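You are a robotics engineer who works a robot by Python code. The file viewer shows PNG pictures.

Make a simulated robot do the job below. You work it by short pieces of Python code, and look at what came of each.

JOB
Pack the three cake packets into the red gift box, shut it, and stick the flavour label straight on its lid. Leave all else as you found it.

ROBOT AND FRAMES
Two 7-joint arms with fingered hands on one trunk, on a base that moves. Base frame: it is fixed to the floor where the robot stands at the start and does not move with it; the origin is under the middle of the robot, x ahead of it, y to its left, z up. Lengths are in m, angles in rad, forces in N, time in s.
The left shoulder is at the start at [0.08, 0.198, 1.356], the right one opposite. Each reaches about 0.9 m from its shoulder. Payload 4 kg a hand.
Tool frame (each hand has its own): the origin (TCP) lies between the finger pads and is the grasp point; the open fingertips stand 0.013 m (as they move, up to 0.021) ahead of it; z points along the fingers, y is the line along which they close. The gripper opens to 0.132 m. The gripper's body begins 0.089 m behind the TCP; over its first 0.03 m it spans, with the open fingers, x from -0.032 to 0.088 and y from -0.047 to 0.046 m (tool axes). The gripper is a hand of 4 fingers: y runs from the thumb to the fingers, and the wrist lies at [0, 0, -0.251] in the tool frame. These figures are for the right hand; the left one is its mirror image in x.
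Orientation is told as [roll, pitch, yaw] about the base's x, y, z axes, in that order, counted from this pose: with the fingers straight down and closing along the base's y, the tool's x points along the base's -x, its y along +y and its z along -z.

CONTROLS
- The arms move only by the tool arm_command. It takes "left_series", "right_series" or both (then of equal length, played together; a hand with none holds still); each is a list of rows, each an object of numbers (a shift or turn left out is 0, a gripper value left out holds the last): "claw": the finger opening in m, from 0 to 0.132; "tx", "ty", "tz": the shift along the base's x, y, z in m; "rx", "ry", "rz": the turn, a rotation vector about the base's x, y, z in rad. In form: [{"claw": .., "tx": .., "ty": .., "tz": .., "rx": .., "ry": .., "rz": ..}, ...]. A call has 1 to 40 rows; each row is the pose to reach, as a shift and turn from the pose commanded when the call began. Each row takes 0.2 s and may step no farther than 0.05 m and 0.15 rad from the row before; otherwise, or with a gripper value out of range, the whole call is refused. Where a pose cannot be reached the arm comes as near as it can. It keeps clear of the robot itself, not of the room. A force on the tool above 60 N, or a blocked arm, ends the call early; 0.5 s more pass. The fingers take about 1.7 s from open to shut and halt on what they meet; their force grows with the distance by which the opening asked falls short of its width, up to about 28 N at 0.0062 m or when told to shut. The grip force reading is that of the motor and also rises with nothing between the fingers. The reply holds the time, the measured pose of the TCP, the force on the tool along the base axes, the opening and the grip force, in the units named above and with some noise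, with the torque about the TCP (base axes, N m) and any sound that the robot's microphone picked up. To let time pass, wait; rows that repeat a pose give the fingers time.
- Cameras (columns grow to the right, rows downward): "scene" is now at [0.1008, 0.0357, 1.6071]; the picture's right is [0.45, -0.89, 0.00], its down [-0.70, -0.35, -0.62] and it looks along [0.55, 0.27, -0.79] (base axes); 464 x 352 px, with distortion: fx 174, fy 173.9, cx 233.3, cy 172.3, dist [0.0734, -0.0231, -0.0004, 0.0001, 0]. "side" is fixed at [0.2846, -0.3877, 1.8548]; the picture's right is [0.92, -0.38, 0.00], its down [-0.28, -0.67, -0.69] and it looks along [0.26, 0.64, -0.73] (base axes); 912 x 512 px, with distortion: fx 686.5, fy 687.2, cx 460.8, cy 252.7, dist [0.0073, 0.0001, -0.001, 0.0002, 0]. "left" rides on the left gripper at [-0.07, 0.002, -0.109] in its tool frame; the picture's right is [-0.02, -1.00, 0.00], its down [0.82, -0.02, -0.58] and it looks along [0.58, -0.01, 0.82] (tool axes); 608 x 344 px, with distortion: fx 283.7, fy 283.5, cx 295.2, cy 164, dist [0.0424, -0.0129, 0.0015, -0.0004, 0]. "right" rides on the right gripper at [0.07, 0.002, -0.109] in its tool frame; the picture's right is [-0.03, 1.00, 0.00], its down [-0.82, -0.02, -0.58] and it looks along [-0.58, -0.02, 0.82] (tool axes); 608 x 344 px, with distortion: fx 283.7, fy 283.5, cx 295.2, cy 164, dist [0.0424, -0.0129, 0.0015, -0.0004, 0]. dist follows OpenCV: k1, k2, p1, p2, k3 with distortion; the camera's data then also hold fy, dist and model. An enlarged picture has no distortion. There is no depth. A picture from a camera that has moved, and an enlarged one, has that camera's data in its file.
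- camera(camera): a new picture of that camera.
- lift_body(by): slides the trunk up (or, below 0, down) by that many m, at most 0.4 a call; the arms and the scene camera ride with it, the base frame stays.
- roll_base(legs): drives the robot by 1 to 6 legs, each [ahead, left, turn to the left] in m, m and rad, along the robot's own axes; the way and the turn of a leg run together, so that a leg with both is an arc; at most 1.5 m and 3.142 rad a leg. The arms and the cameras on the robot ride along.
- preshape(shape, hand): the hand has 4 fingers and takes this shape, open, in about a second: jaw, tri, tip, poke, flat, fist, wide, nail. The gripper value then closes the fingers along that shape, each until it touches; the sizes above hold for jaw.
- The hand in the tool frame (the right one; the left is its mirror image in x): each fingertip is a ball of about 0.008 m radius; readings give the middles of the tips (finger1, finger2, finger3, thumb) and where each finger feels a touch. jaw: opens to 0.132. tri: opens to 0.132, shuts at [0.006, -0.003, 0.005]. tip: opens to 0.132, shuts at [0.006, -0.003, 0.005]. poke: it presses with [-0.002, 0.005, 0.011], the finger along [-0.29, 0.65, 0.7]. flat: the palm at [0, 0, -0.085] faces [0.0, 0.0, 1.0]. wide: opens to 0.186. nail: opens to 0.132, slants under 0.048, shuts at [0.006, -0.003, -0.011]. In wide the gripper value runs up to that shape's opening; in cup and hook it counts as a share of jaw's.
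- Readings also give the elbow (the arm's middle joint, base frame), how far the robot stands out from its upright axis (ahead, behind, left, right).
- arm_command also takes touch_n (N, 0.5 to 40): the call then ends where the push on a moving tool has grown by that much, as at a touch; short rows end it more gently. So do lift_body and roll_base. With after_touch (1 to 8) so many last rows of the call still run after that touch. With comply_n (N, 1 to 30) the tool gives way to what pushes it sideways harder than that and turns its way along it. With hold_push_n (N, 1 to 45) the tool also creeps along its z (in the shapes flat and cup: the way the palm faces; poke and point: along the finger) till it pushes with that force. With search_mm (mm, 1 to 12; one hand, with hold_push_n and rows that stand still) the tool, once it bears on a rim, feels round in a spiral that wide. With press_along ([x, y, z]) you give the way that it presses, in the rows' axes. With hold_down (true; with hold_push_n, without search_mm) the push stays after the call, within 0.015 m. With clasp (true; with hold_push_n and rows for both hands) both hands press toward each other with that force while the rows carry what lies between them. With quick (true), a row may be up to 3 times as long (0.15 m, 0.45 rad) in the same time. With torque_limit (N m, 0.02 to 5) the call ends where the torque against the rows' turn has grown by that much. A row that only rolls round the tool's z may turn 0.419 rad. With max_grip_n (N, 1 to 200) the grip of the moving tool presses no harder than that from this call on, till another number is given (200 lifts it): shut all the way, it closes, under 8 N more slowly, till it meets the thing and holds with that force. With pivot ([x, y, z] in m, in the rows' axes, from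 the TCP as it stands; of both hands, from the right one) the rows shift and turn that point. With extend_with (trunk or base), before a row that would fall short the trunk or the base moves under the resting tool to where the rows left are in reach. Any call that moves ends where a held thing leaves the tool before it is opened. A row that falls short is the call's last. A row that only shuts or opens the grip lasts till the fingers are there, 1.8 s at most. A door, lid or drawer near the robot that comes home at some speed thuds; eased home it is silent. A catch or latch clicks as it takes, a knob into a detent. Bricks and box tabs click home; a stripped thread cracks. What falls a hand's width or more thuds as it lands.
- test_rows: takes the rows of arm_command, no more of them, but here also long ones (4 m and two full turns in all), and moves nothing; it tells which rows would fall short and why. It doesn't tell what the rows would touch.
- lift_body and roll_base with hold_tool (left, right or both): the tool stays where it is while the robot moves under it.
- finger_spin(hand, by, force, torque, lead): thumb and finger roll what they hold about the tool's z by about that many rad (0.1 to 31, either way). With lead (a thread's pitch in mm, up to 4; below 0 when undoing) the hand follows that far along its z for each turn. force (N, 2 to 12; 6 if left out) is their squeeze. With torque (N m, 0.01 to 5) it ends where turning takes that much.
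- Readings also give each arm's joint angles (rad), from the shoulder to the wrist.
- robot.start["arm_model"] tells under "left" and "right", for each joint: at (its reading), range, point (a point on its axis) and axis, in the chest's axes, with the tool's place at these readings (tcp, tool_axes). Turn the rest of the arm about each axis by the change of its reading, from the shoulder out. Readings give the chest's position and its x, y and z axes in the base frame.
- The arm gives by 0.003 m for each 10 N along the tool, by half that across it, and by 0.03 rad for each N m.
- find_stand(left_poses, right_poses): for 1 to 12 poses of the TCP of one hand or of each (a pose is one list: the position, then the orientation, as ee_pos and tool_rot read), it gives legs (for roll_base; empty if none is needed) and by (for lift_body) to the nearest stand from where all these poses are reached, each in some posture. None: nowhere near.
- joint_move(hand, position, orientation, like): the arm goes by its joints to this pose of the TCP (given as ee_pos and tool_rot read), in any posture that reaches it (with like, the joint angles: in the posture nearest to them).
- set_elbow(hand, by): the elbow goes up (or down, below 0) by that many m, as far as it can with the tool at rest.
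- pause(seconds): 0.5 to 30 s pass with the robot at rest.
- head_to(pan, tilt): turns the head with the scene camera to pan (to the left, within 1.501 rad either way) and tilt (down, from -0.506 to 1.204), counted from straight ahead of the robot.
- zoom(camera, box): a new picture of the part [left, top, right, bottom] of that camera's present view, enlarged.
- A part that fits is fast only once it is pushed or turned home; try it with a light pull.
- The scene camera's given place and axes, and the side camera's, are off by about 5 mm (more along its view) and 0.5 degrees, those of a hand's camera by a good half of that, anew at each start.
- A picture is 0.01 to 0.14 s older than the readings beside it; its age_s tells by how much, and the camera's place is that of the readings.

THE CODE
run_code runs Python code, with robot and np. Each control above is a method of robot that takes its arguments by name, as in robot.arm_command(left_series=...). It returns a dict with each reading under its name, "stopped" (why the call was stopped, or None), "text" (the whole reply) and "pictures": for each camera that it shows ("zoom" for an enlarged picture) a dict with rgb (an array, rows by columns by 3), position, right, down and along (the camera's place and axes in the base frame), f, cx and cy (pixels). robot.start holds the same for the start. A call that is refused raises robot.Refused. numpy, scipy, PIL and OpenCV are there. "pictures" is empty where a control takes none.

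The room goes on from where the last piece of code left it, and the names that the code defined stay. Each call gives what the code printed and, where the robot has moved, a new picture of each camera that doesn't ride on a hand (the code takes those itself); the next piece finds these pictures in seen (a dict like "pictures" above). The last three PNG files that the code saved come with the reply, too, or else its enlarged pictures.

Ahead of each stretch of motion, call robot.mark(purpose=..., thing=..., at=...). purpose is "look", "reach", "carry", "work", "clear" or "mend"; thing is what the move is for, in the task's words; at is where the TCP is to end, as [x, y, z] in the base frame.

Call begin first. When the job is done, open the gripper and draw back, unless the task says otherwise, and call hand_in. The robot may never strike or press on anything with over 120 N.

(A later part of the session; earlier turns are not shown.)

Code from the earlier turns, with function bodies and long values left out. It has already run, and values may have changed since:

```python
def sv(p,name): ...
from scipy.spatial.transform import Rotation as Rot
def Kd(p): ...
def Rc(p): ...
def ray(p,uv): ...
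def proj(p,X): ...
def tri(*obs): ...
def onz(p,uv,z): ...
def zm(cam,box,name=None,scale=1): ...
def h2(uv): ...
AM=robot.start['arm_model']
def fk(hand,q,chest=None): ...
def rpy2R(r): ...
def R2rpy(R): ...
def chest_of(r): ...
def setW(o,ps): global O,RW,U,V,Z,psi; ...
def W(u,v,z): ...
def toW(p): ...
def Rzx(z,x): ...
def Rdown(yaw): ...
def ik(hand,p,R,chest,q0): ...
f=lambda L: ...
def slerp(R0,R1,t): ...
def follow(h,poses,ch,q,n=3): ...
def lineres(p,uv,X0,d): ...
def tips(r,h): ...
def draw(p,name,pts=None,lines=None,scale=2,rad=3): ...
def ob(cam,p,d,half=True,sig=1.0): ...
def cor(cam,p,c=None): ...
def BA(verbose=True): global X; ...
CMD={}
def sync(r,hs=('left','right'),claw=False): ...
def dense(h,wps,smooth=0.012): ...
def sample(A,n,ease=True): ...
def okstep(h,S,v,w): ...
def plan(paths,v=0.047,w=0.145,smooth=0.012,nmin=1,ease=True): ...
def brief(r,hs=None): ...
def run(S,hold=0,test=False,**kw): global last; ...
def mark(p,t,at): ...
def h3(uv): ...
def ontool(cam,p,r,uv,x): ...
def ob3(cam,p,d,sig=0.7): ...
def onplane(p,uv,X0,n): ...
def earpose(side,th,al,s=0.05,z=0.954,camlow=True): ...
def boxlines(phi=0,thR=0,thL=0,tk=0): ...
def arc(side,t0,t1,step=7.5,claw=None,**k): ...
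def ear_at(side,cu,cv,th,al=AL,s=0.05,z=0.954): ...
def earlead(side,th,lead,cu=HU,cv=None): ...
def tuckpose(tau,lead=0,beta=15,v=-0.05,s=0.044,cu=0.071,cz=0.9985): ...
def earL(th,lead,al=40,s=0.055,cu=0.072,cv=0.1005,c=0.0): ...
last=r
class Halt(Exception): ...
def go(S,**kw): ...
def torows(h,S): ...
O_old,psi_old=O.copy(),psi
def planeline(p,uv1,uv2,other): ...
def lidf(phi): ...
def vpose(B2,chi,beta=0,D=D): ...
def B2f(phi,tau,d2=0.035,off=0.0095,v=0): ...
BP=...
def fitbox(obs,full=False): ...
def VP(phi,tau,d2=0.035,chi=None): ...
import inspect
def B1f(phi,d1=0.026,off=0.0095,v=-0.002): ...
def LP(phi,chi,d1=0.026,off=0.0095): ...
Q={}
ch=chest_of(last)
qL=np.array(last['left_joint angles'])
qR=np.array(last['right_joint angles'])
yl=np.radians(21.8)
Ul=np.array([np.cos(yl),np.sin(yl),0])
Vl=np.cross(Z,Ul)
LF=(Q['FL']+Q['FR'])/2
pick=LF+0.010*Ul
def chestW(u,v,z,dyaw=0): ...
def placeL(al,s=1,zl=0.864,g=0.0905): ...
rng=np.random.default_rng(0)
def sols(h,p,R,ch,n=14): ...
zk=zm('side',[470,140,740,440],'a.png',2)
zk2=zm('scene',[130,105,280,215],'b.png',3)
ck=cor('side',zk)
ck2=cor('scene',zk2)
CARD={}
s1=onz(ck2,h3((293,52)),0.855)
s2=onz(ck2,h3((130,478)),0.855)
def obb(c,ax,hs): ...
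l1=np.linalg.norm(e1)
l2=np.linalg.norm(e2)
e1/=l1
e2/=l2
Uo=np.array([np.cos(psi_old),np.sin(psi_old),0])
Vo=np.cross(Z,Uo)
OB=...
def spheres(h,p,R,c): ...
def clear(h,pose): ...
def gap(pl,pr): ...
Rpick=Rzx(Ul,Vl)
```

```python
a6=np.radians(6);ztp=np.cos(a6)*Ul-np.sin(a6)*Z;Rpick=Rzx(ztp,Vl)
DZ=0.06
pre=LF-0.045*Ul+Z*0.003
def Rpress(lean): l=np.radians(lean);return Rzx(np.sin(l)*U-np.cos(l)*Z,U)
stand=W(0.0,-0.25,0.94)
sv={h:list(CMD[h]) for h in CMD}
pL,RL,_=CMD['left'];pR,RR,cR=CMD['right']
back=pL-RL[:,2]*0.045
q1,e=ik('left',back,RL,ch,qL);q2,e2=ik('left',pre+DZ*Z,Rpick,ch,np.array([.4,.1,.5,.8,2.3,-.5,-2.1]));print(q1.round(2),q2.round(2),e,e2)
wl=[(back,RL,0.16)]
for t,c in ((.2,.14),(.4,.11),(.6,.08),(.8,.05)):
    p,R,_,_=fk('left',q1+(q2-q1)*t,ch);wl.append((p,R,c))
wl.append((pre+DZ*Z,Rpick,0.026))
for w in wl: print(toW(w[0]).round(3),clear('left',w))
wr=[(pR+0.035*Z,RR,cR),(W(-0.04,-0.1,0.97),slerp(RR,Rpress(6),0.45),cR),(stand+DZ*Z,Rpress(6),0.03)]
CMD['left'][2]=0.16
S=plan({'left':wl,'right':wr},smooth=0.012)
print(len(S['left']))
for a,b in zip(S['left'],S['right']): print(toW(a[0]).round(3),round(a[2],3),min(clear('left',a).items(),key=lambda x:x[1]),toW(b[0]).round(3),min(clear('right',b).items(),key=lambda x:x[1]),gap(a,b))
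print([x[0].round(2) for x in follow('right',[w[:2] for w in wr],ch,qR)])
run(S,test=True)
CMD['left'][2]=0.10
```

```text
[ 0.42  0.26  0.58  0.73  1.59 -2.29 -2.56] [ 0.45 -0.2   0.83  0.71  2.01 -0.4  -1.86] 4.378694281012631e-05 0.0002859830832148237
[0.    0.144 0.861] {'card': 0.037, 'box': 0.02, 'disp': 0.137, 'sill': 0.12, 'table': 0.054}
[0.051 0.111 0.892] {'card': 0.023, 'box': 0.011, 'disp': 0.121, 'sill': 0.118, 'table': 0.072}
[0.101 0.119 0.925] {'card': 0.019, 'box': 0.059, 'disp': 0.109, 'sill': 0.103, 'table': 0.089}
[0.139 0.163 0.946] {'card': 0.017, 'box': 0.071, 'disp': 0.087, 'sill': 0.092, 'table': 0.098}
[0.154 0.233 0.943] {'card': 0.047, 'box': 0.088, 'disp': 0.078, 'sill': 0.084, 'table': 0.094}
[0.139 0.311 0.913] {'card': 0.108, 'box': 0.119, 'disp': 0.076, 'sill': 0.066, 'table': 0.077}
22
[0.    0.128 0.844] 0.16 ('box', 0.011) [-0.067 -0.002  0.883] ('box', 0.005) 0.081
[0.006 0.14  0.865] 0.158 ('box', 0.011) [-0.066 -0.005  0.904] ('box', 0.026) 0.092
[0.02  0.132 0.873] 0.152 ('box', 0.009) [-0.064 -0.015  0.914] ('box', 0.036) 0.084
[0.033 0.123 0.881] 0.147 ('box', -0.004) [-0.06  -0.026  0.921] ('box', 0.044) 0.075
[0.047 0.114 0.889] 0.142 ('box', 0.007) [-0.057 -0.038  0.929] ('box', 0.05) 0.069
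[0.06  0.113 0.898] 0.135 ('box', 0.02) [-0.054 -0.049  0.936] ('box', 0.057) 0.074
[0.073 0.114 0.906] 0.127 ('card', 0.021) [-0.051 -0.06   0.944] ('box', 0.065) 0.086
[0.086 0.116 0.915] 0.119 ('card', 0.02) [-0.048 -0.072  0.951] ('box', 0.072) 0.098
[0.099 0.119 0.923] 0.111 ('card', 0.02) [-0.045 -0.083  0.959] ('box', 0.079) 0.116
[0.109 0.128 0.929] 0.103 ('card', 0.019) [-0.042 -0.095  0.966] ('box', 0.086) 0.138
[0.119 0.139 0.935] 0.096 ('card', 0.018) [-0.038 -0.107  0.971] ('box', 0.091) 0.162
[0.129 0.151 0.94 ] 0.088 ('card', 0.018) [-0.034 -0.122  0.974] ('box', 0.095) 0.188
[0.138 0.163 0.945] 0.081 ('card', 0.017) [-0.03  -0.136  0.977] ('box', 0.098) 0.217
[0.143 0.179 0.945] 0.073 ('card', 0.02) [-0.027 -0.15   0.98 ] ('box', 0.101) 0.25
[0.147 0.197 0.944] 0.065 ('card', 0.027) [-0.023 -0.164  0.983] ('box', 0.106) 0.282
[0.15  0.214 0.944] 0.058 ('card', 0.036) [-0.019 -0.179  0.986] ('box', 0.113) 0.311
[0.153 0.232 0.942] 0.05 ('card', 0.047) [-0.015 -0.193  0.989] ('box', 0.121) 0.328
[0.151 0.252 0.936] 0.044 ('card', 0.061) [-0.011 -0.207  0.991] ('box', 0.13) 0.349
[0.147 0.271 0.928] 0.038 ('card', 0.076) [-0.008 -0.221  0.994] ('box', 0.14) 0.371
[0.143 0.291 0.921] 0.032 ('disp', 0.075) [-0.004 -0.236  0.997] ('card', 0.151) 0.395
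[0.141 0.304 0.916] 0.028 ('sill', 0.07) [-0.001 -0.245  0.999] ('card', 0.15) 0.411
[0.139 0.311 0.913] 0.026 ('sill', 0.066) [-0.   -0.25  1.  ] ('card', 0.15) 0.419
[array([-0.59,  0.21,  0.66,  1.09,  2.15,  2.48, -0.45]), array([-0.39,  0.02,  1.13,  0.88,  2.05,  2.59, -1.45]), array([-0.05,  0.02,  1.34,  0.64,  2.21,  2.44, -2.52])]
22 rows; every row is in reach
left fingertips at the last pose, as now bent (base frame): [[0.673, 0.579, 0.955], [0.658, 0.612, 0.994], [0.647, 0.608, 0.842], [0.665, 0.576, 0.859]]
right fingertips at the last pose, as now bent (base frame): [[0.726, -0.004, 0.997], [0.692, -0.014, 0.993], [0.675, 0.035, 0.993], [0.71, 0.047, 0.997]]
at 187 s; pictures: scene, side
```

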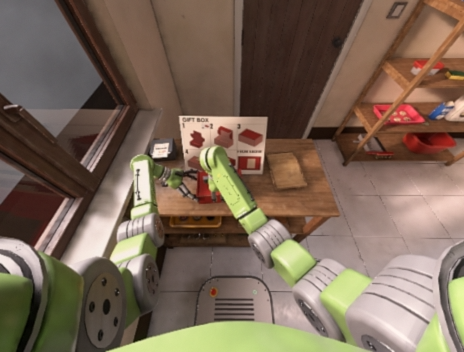

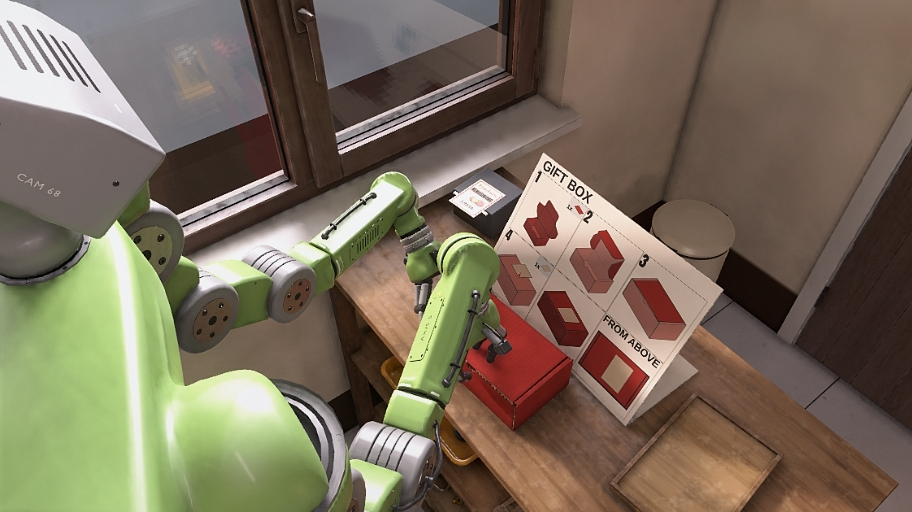

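```python
wl2=[wl[0]]
for w,P in zip(wl[1:5],[W(0.012,0.172,0.895),W(0.04,0.195,0.925),W(0.075,0.225,0.94),W(0.108,0.268,0.935)]): wl2.append((P,w[1],w[2]))
wl2.append(wl[-1])
CMD['left'][2]=0.16
S=plan({'left':wl2,'right':wr},smooth=0.012)
print(len(S['left']))
for a,b in zip(S['left'],S['right']): print(toW(a[0]).round(3),toW(a[0]-0.251*a[1][:,2]).round(2),round(a[2],3),min(clear('left',a).items(),key=lambda x:x[1]),gap(a,b))
print([x[0].round(2) for x in follow('left',[w[:2] for w in wl2],ch,qL)])
run(S,test=True)
CMD['left'][2]=0.10
```

```text
22
[0.    0.128 0.844] [-0.    0.31  1.02] 0.16 ('box', 0.011) 0.081
[0.001 0.148 0.865] [-0.01  0.33  1.04] 0.158 ('box', 0.019) 0.099
[0.005 0.155 0.874] [-0.02  0.35  1.03] 0.152 ('box', 0.023) 0.11
[0.008 0.162 0.883] [-0.04  0.36  1.03] 0.147 ('box', 0.031) 0.117
[0.011 0.17  0.892] [-0.05  0.38  1.02] 0.142 ('box', 0.034) 0.125
[0.017 0.176 0.9  ] [-0.07  0.38  1.01] 0.135 ('box', 0.04) 0.133
[0.024 0.182 0.908] [-0.08  0.39  1.01] 0.127 ('box', 0.049) 0.145
[0.032 0.188 0.916] [-0.09  0.39  1.  ] 0.119 ('box', 0.059) 0.159
[0.039 0.194 0.924] [-0.1   0.39  0.99] 0.111 ('box', 0.07) 0.175
[0.048 0.202 0.928] [-0.11  0.39  0.99] 0.103 ('sill', 0.067) 0.194
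[0.057 0.209 0.932] [-0.12  0.39  0.98] 0.096 ('sill', 0.061) 0.211
[0.065 0.217 0.936] [-0.12  0.38  0.97] 0.088 ('sill', 0.057) 0.232
[0.074 0.225 0.939] [-0.13  0.37  0.97] 0.081 ('sill', 0.055) 0.255
[0.083 0.235 0.939] [-0.13  0.36  0.96] 0.073 ('sill', 0.051) 0.283
[0.091 0.246 0.938] [-0.13  0.36  0.95] 0.065 ('sill', 0.05) 0.312
[0.099 0.257 0.936] [-0.13  0.35  0.95] 0.058 ('sill', 0.051) 0.342
[0.108 0.268 0.935] [-0.13  0.34  0.95] 0.05 ('sill', 0.055) 0.361
[0.116 0.278 0.93 ] [-0.13  0.33  0.94] 0.044 ('sill', 0.059) 0.373
[0.124 0.289 0.924] [-0.13  0.32  0.94] 0.038 ('sill', 0.065) 0.387
[0.131 0.3   0.919] [-0.12  0.31  0.94] 0.032 ('sill', 0.07) 0.403
[0.137 0.307 0.915] [-0.11  0.3   0.94] 0.028 ('sill', 0.068) 0.414
[0.139 0.311 0.913] [-0.11  0.3   0.94] 0.026 ('sill', 0.066) 0.419
[array([ 0.42,  0.26,  0.58,  0.74,  1.59, -2.29, -2.56]), array([ 0.58,  0.12,  0.66,  0.78,  1.78, -2.13, -2.36]), array([ 0.65, -0.01,  0.69,  0.83,  1.87, -1.82, -2.18]), array([ 0.64, -0.12,  0.72,  0.87,  1.89, -1.41, -2.04]), array([ 0.58, -0.19,  0.74,  0.86,  1.91, -0.93, -1.91]), array([ 0.45, -0.18,  0.76,  0.78,  1.95, -0.39, -1.8 ])]
22 rows; every row is in reach
left fingertips at the last pose, as now bent (base frame): [[0.673, 0.579, 0.955], [0.658, 0.612, 0.994], [0.647, 0.608, 0.842], [0.665, 0.576, 0.859]]
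right fingertips at the last pose, as now bent (base frame): [[0.726, -0.004, 0.997], [0.692, -0.014, 0.993], [0.675, 0.036, 0.993], [0.71, 0.047, 0.997]]
at 189 s; pictures: scene, side
```

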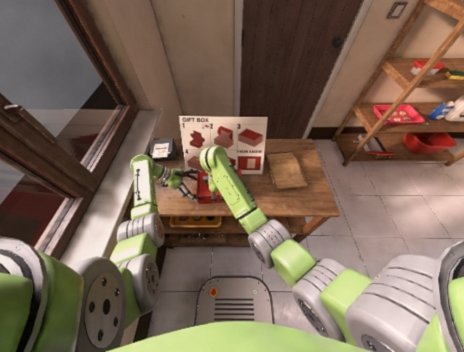

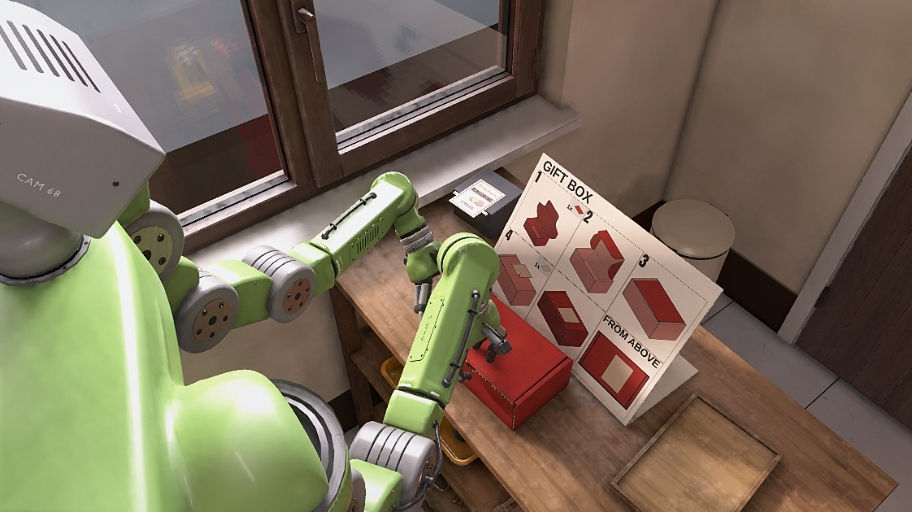

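```python
print('window foot',toW(onz(ck2,h3((82,70)),0.855)),toW(onz(ck2,h3((0,240)),0.855)))
mark('clear','gift box',back)
r=go({'left':[(pL,RL,0.16)]})
S=plan({'left':[(back,RL,0.16)],'right':[(pR+0.04*Z,RR,cR)]},v=0.02)
r=go(S)
print(r['left_fingertips'])
z1=zm('side',[400,280,600,440],'a.png')
z2=zm('scene',[173,151,263,219],'c.png',2)
pr=robot.camera(camera='right')['pictures']['right']
draw(cor('right',pr),'b.png',lines=boxlines(90,90,90,90)[::4])
```

```text
window foot [0.6003 0.5173 0.855 ] [0.4197 0.5269 0.855 ]
t 190.9 stopped: None
left W [-0.      0.1129  0.8296] err [-0.0001  0.0003  0.0006] 0.005 F [0.3 1.3 0.6] T [ 0.02  0.   -0.01] w 0.1609 g 0.1 q [ 0.35  0.26  0.49  0.76  1.5  -2.15 -2.65]
  > left_mean force: [0.21, 0.42, -0.24]
  > right_mean force: [-0.24, -1.63, 7.25]
  > right_touch: [-, -, [-0.0174, -0.0265, 0.0146], -]
  > left joints allow a turn about the tool's z of: [0.349, -5.934]
  > stops so far: 2
t 192.0 stopped: None
left W [0.0004 0.1438 0.862 ] err [ 0.0005 -0.0004  0.0012] 0.005 F [-1.2  0.3  0. ] T [ 0.    0.01 -0.06] w 0.1608 g 0.1 q [ 0.42  0.25  0.59  0.74  1.59 -2.3  -2.55]
right W [-0.0672 -0.0025  0.9108] err [ 0.0001 -0.0005  0.0007] 0.004 F [-0.1  0.1  0.2] T [0.03 0.03 0.  ] w 0.0377 g 0.1 q [-0.59  0.2   0.68  1.08  2.13  2.51 -0.48]
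  > left joints allow a turn about the tool's z of: [0.524, -5.76]
  > right joints allow a turn about the tool's z of: [3.665, -2.793]
  > stops so far: 2
[[-0.018, 0.0883, -0.003], [0.0178, 0.0868, -0.0044], [0.0178, -0.0874, -0.0048], [-0.0178, -0.0879, -0.0034]]
at 192 s; pictures: scene, side, a.png, c.png, b.png
```

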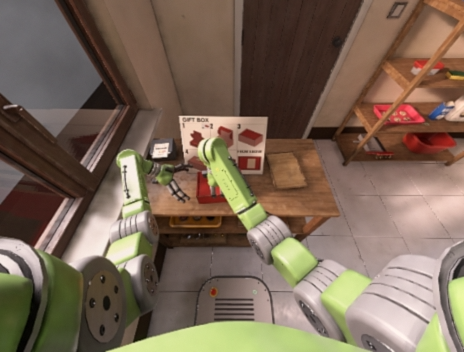

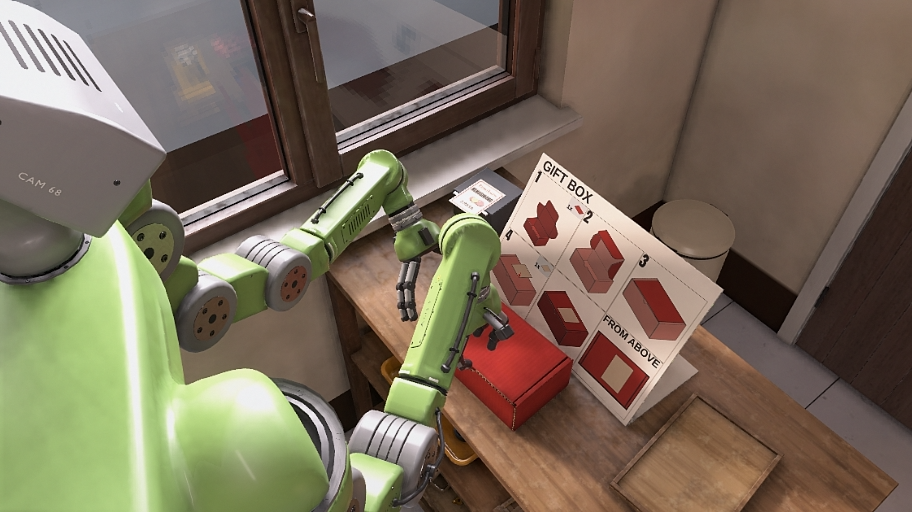

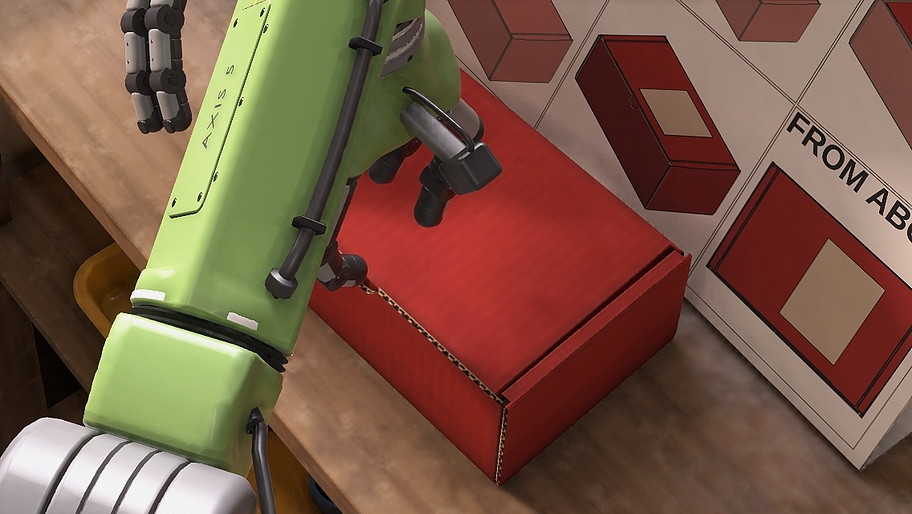

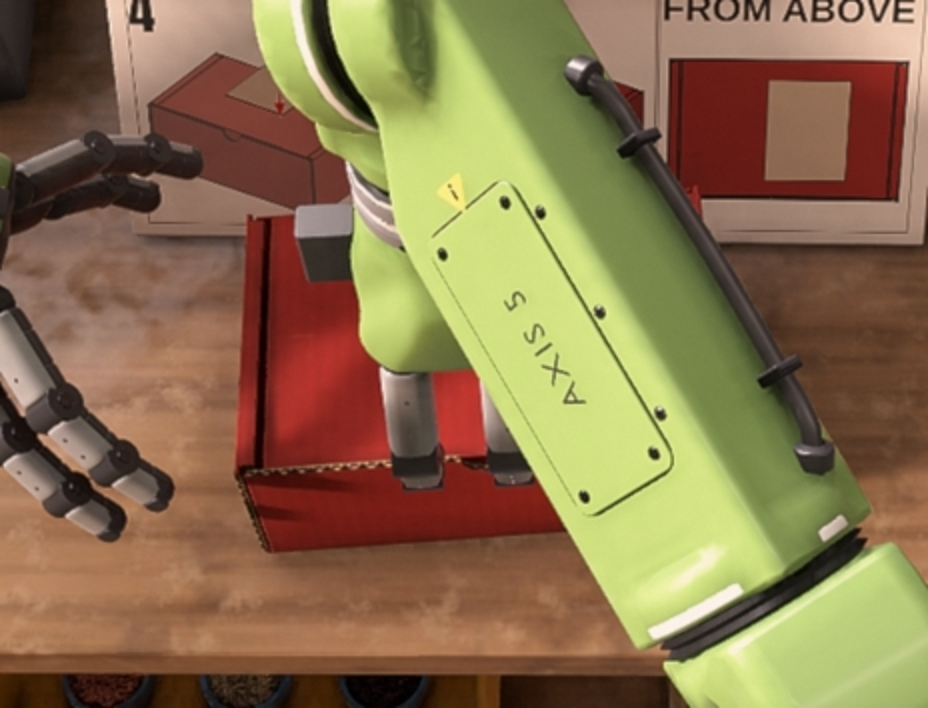

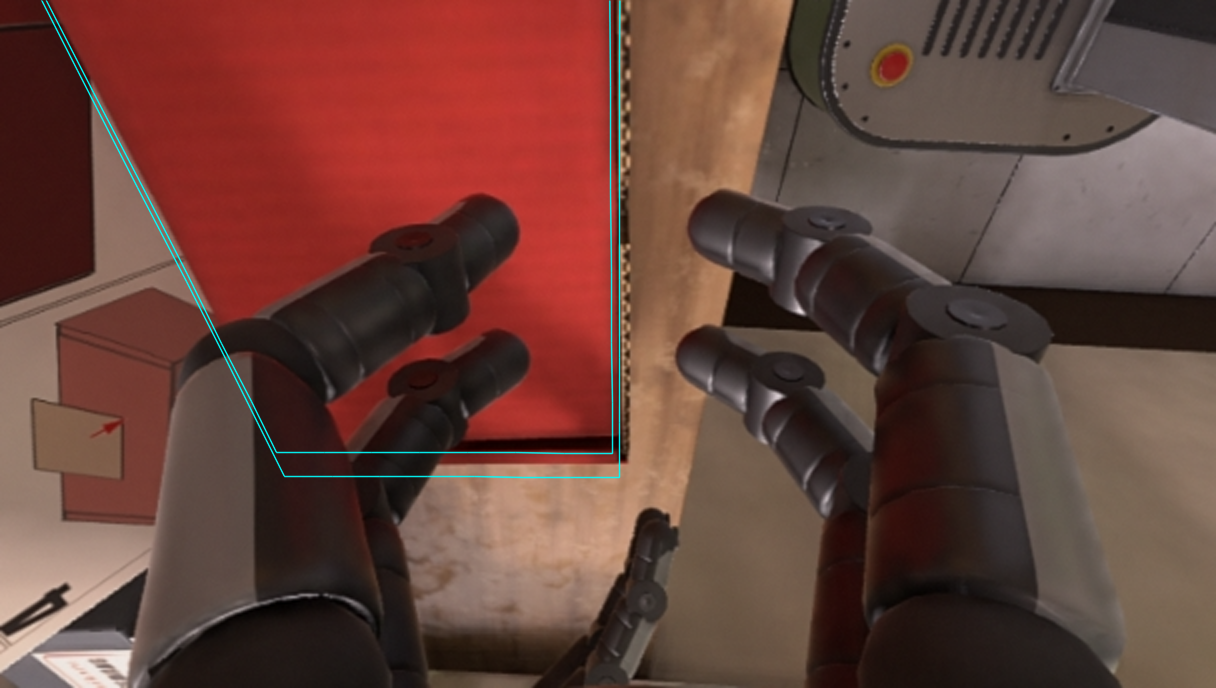

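```python
mark('reach','flavour label',pre)
S=plan({'left':wl2[1:],'right':wr[1:]},smooth=0.012)
r=go(S)
print(r['chest position'],r['left_fingertips'])
c=clear('left',(np.array(r['left_ee_pos'])-DZ*Z,rpy2R(r['left_tool_rot']),0.026));print(c)
if min(c.values())>0.012:
    r=robot.lift_body(by=-DZ);last=r
    for h in CMD: CMD[h][0]=CMD[h][0]-DZ*Z
    brief(r);print(r['chest position'])
pl=robot.camera(camera='left')['pictures']['left']
lab=[Q[k] for k in ('FL','FR','BR','BL','FL')]
draw(cor('left',pl),'b.png',lines=[lab,[Q['lipL'],Q['lipR']]])
zl2=zm('side',[410,160,530,270],'a.png',2)
```

```text
t 196.6 stopped: None
left W [0.1399 0.3103 0.9143] err [ 0.0008 -0.0003  0.0013] 0.008 F [-0.7  0.8 -0.5] T [ 0.02  0.05 -0.02] w 0.0241 g 0.1 q [ 0.45 -0.17  0.72  0.83  1.9  -0.39 -1.75]
right W [ 0.0004 -0.2502  1.    ] err [ 0.0004 -0.0001  0.    ] 0.001 F [-0.1  0.4  0. ] T [-0.02  0.03  0.  ] w 0.0301 g 0.0 q [-0.05  0.01  1.34  0.66  2.2   2.45 -2.53]
  > left joints allow a turn about the tool's z of: [1.571, -5.236]
  > right joints allow a turn about the tool's z of: [5.76, -0.524]
  > stops so far: 2
[0.1041, 0.0393, 1.3226] [[-0.0179, 0.0184, 0.0038], [0.0181, 0.018, 0.0041], [0.018, -0.0193, 0.0042], [-0.0181, -0.0194, 0.0045]]
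{'card': 0.1, 'box': 0.106, 'disp': 0.064, 'sill': 0.053, 'table': 0.018}
t 197.9 stopped: None
left W [0.1381 0.3098 0.8532] err [-0.0008 -0.0013  0.0002] 0.01 F [-0.6 -0.   0.5] T [ 0.03  0.   -0.02] w 0.0258 g 0.0 q [ 0.45 -0.16  0.72  0.82  1.92 -0.39 -1.77]
right W [ 0.0006 -0.2503  0.9404] err [ 0.0006 -0.0001  0.0004] 0.002 F [-0.6 -0.1  0.5] T [-0.02  0.01  0.01] w 0.0302 g 0.1 q [-0.05  0.02  1.32  0.67  2.2   2.45 -2.53]
  > stops so far: 2
[0.1032, 0.0385, 1.2645]
at 198 s; pictures: scene, side, b.png, a.png
```

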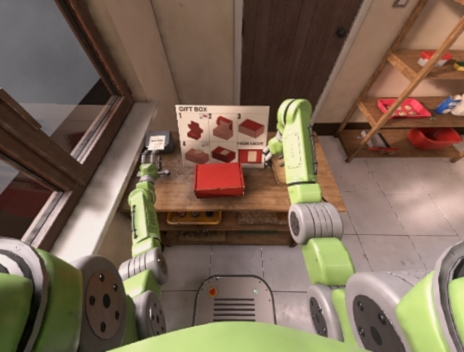

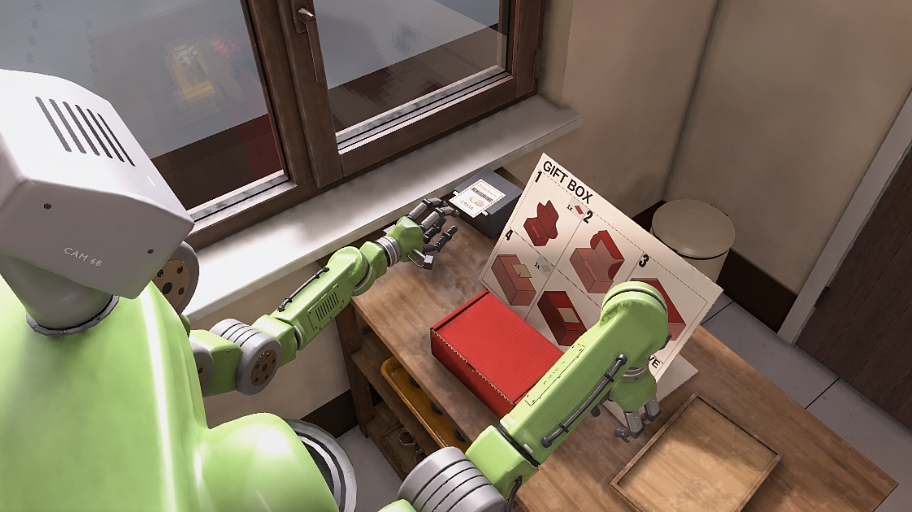

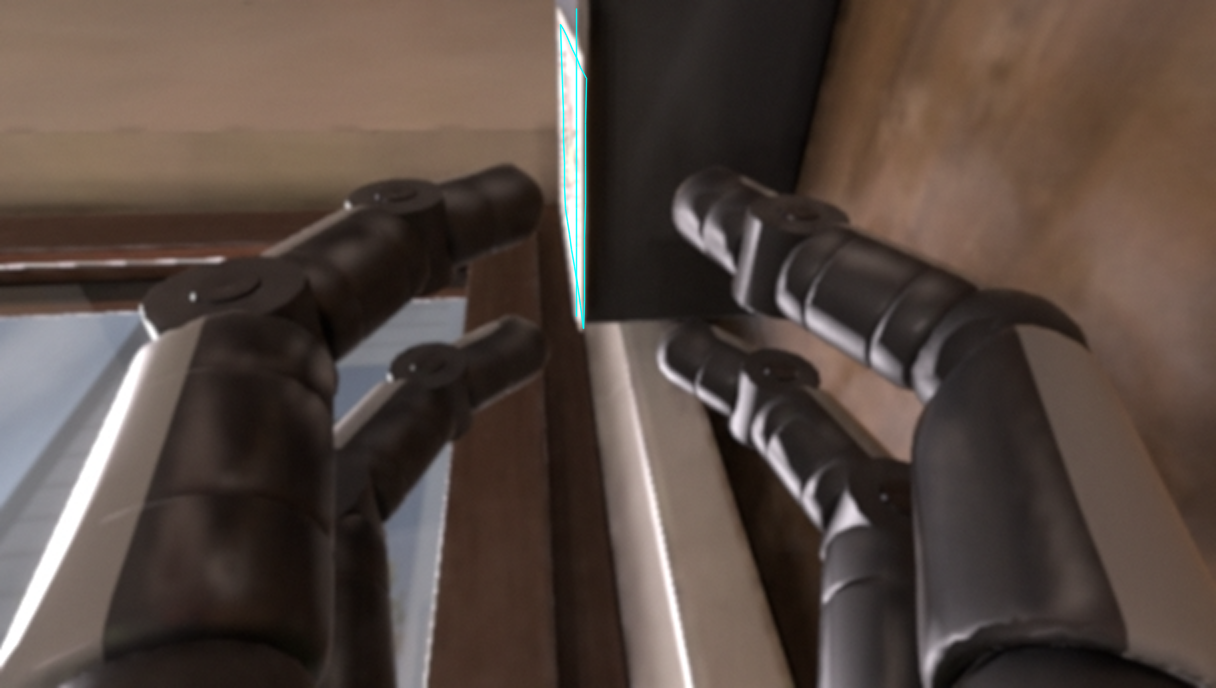

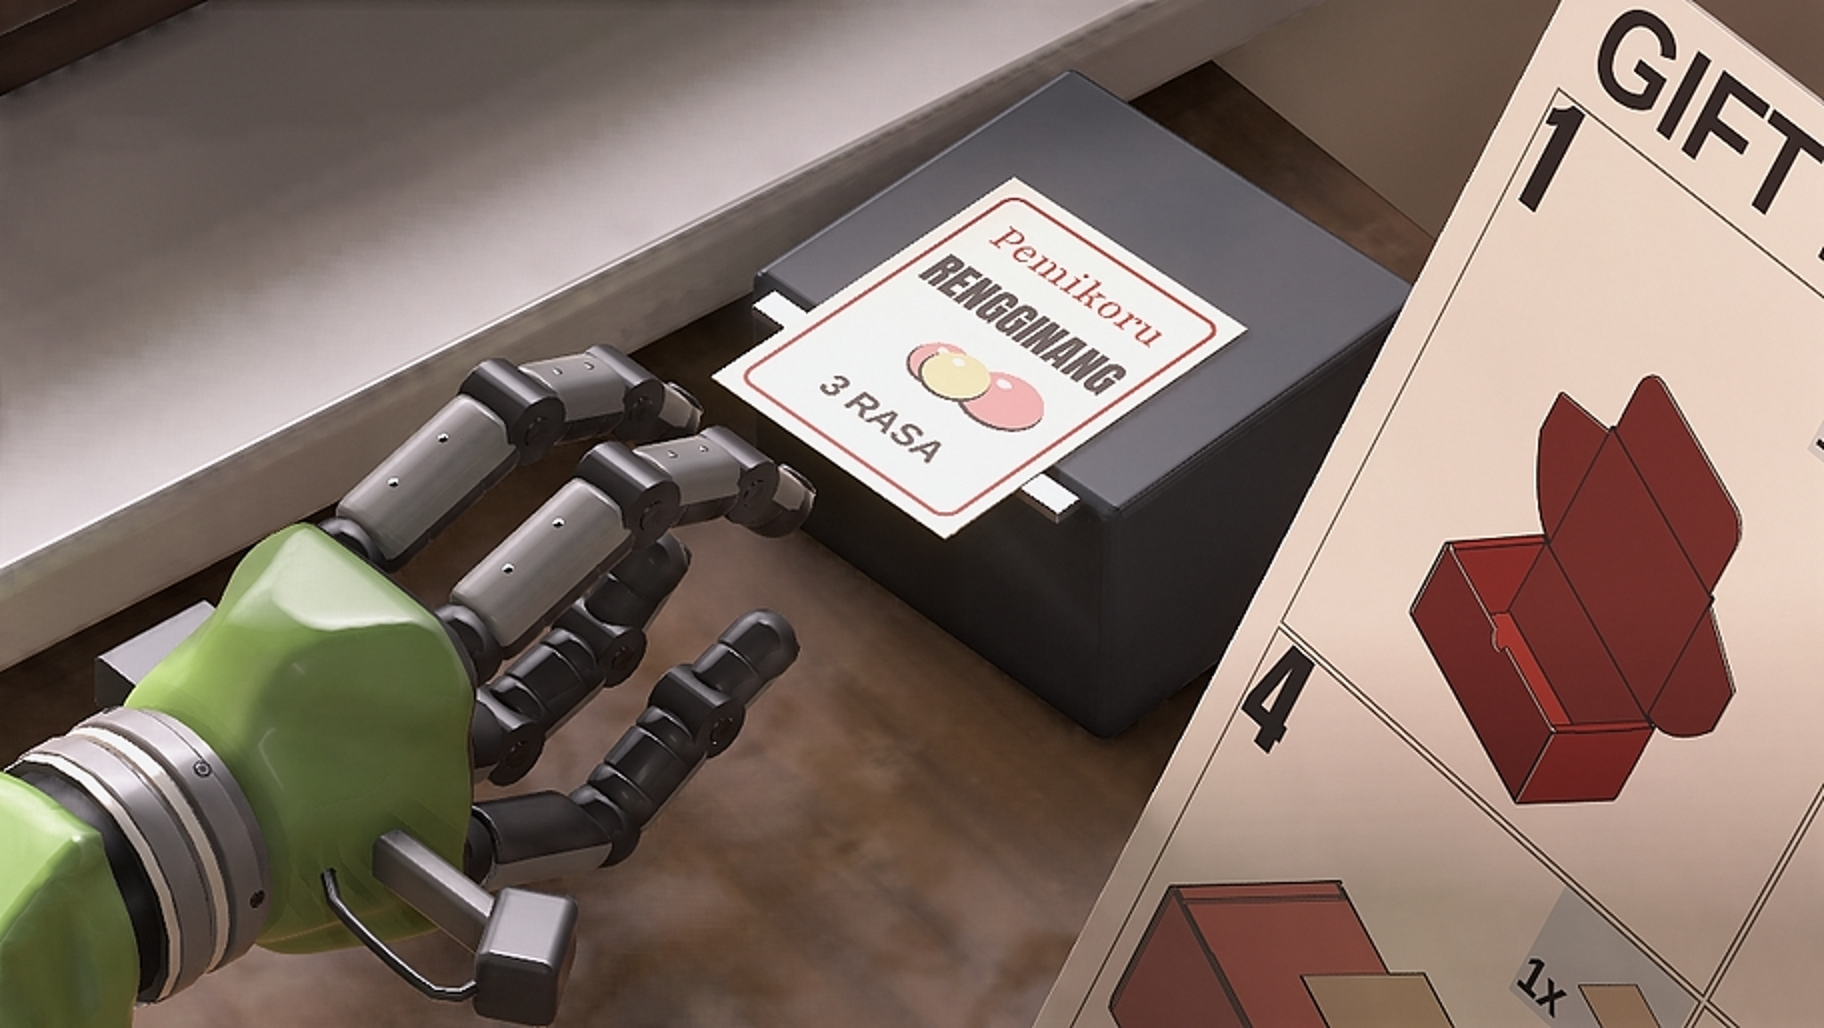

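```python
T=tips(last,'left')
draw(cor('left',pl),'b.png',pts=T,lines=[lab],rad=30)
zb=zm('side',[420,280,590,430],'a.png',2)
zb2=zm('scene',[188,156,252,204],'c.png',3)
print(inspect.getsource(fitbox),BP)
print(proj(cor('side',zl2),T)*2)
```

```text
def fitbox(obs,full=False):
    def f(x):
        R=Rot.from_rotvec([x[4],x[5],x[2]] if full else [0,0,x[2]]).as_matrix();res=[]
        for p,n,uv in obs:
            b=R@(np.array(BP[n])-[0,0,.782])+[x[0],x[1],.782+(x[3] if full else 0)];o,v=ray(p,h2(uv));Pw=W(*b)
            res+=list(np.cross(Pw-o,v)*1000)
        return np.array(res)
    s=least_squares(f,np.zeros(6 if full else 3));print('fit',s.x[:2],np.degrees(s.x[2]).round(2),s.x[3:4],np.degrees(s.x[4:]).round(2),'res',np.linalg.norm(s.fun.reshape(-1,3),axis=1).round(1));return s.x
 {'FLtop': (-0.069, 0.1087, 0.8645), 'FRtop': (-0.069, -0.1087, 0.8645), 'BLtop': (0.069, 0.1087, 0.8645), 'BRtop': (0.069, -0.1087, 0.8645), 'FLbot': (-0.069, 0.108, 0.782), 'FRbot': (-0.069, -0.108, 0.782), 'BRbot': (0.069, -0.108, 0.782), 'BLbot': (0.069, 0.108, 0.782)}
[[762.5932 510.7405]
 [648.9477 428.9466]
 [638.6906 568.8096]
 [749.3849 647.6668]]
at 198 s; pictures: b.png, a.png, c.png
```

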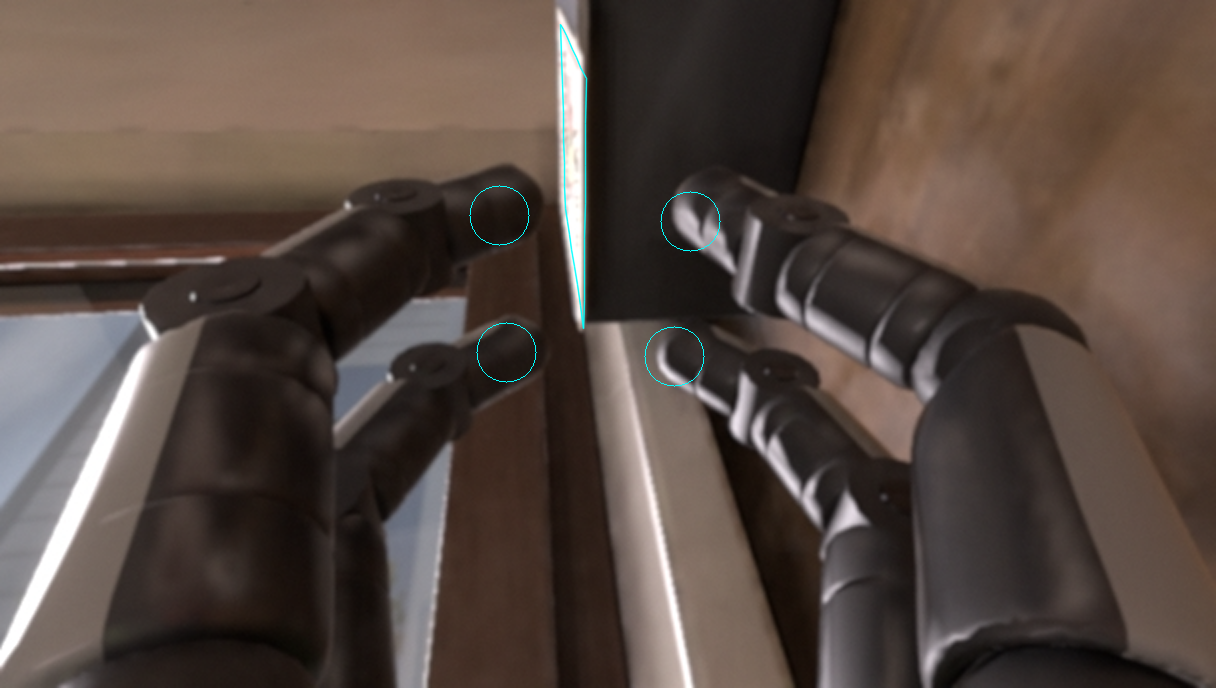

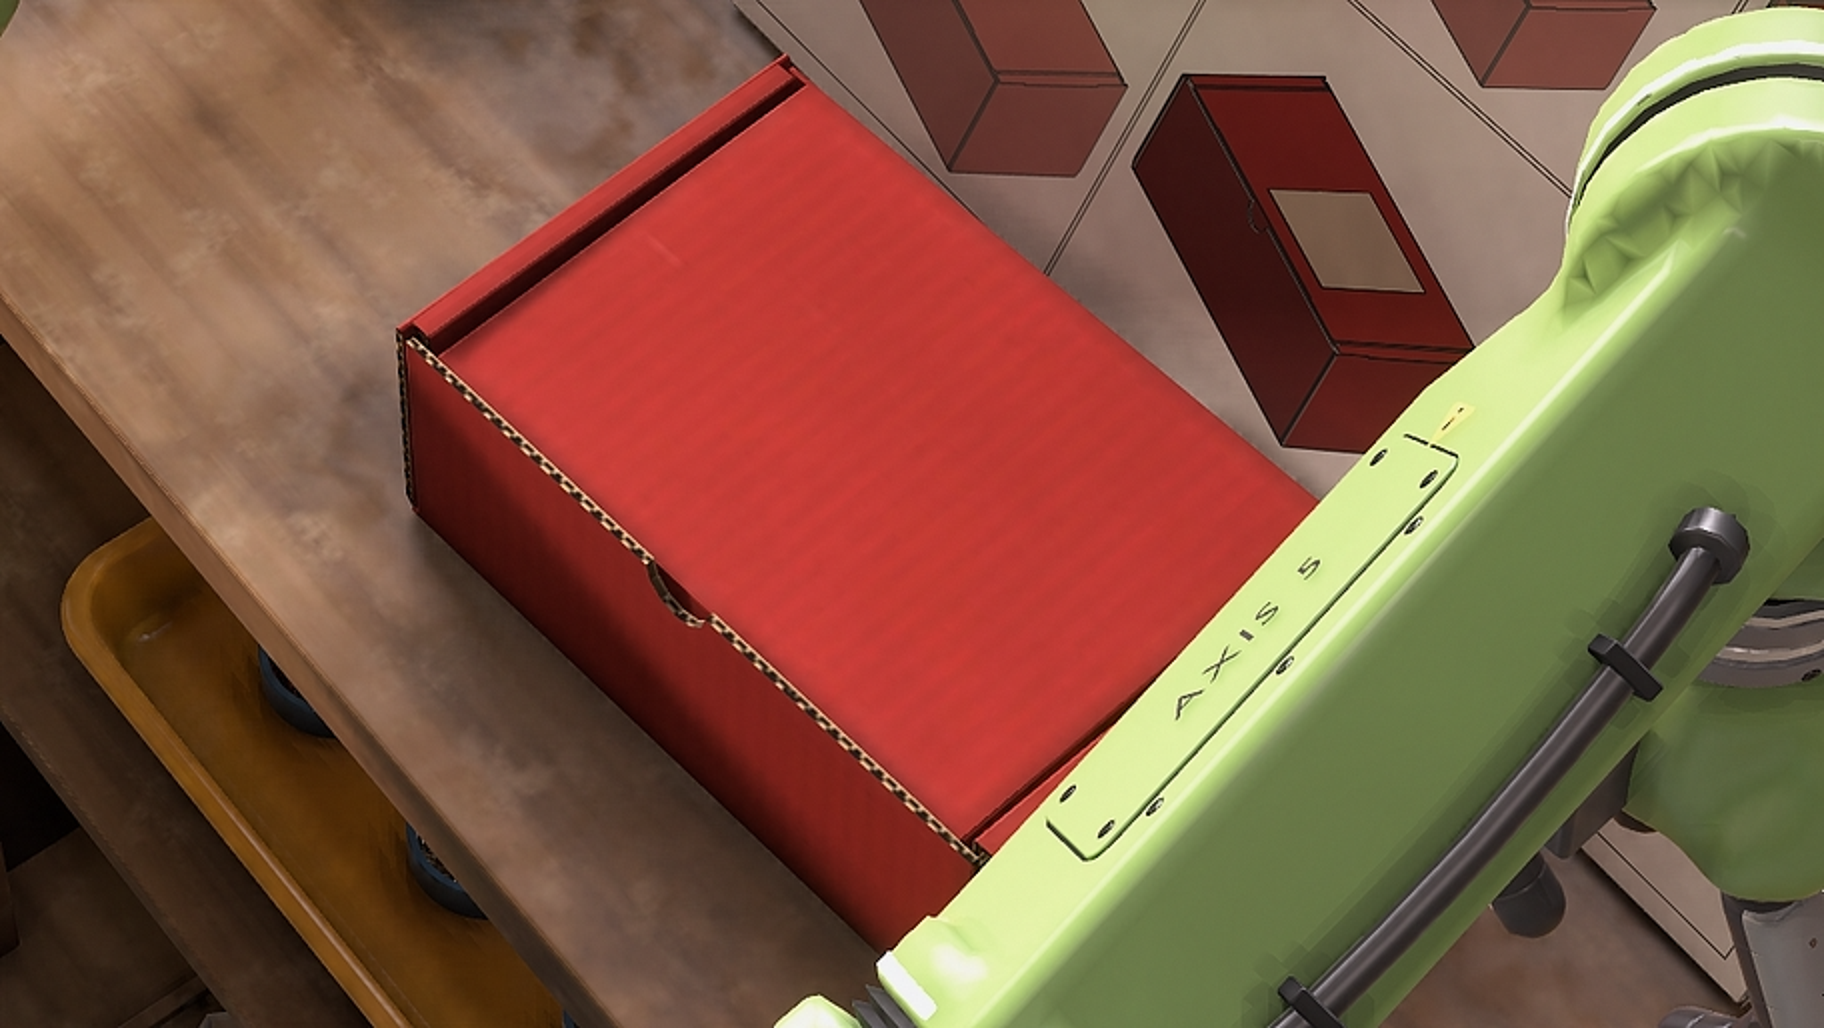

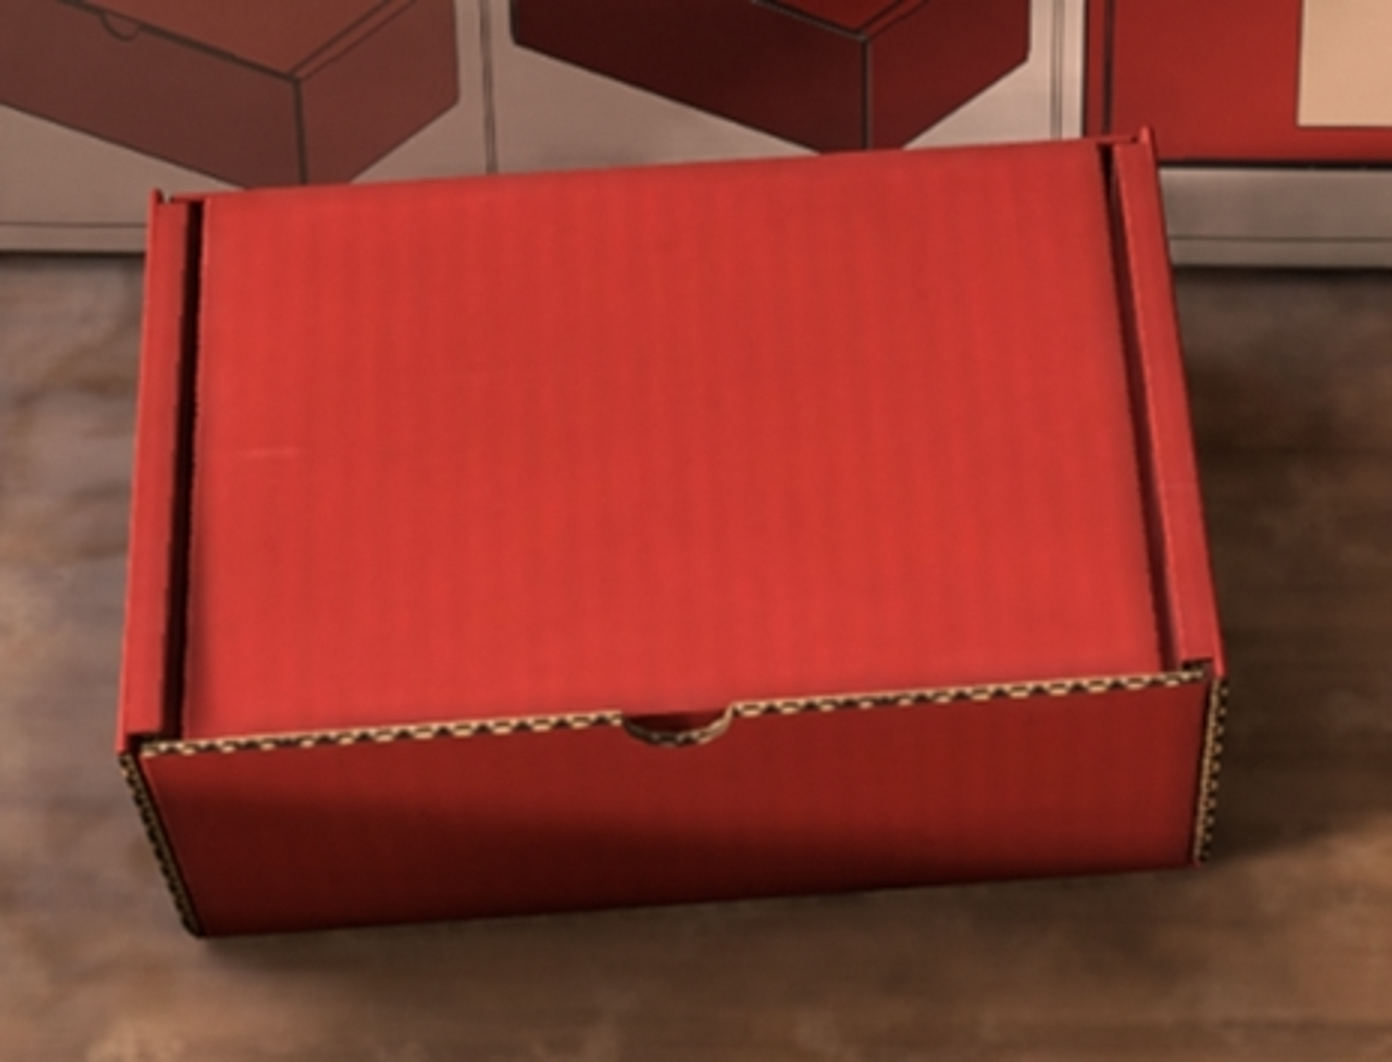

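```python
cb=cor('side',zb);cb2=cor('scene',zb2)
t32=lambda uv:tuple((np.array(h3(uv))+.5)*2-.5)
obsB=[(cb2,n,t32(uv)) for n,uv in dict(FLtop=(117,750),FRtop=(1226,674),BLtop=(153,190),BRtop=(1152,128),FLbot=(190,936),FRbot=(1209,863)).items()]
print('scene');fitbox(obsB)
obsS=[(cb,n,uv) for n,uv in dict(FLtop=(396,329),BLtop=(786,55),FLbot=(410,508)).items()]
print('side');fitbox(obsS);print('both');xb=fitbox(obsB+obsS)
zh=zm('left',[205,0,405,200],'a.png',2)
zs2=zm('scene',[135,128,181,163],'c.png',3)
zl3=zm('side',[420,185,490,255],'b.png',2)
print((proj(cor('scene',zs2),T)+.5)*3-.5)
print((proj(cor('side',zl3),T)+.5)*2-.5)
print((proj(cor('left',zh),T)+.5)*2-.5)
```

```text
scene
fit [-0.0023 -0.0045] 0.83 [] [] res [1.4 1.3 1.2 1.  1.9 2.2]
side
fit [-0.0037 -0.0044] 0.27 [] [] res [1.2 1.5 0.3]
both
fit [-0.0025 -0.0044] 0.81 [] [] res [1.3 1.3 1.2 1.1 1.7 2.3 1.4 1.4 0.9]
[[662.3735 736.7123]
 [429.0048 754.9871]
 [518.4335 939.1617]
 [741.4291 917.2089]]
[[897.4599 436.8588]
 [718.8726 308.3246]
 [702.7541 528.1111]
 [876.7039 652.0306]]
[[415.7112 368.9033]
 [427.3783 607.8228]
 [718.3323 614.1364]
 [745.8778 378.5241]]
at 198 s; pictures: a.png, c.png, b.png
```

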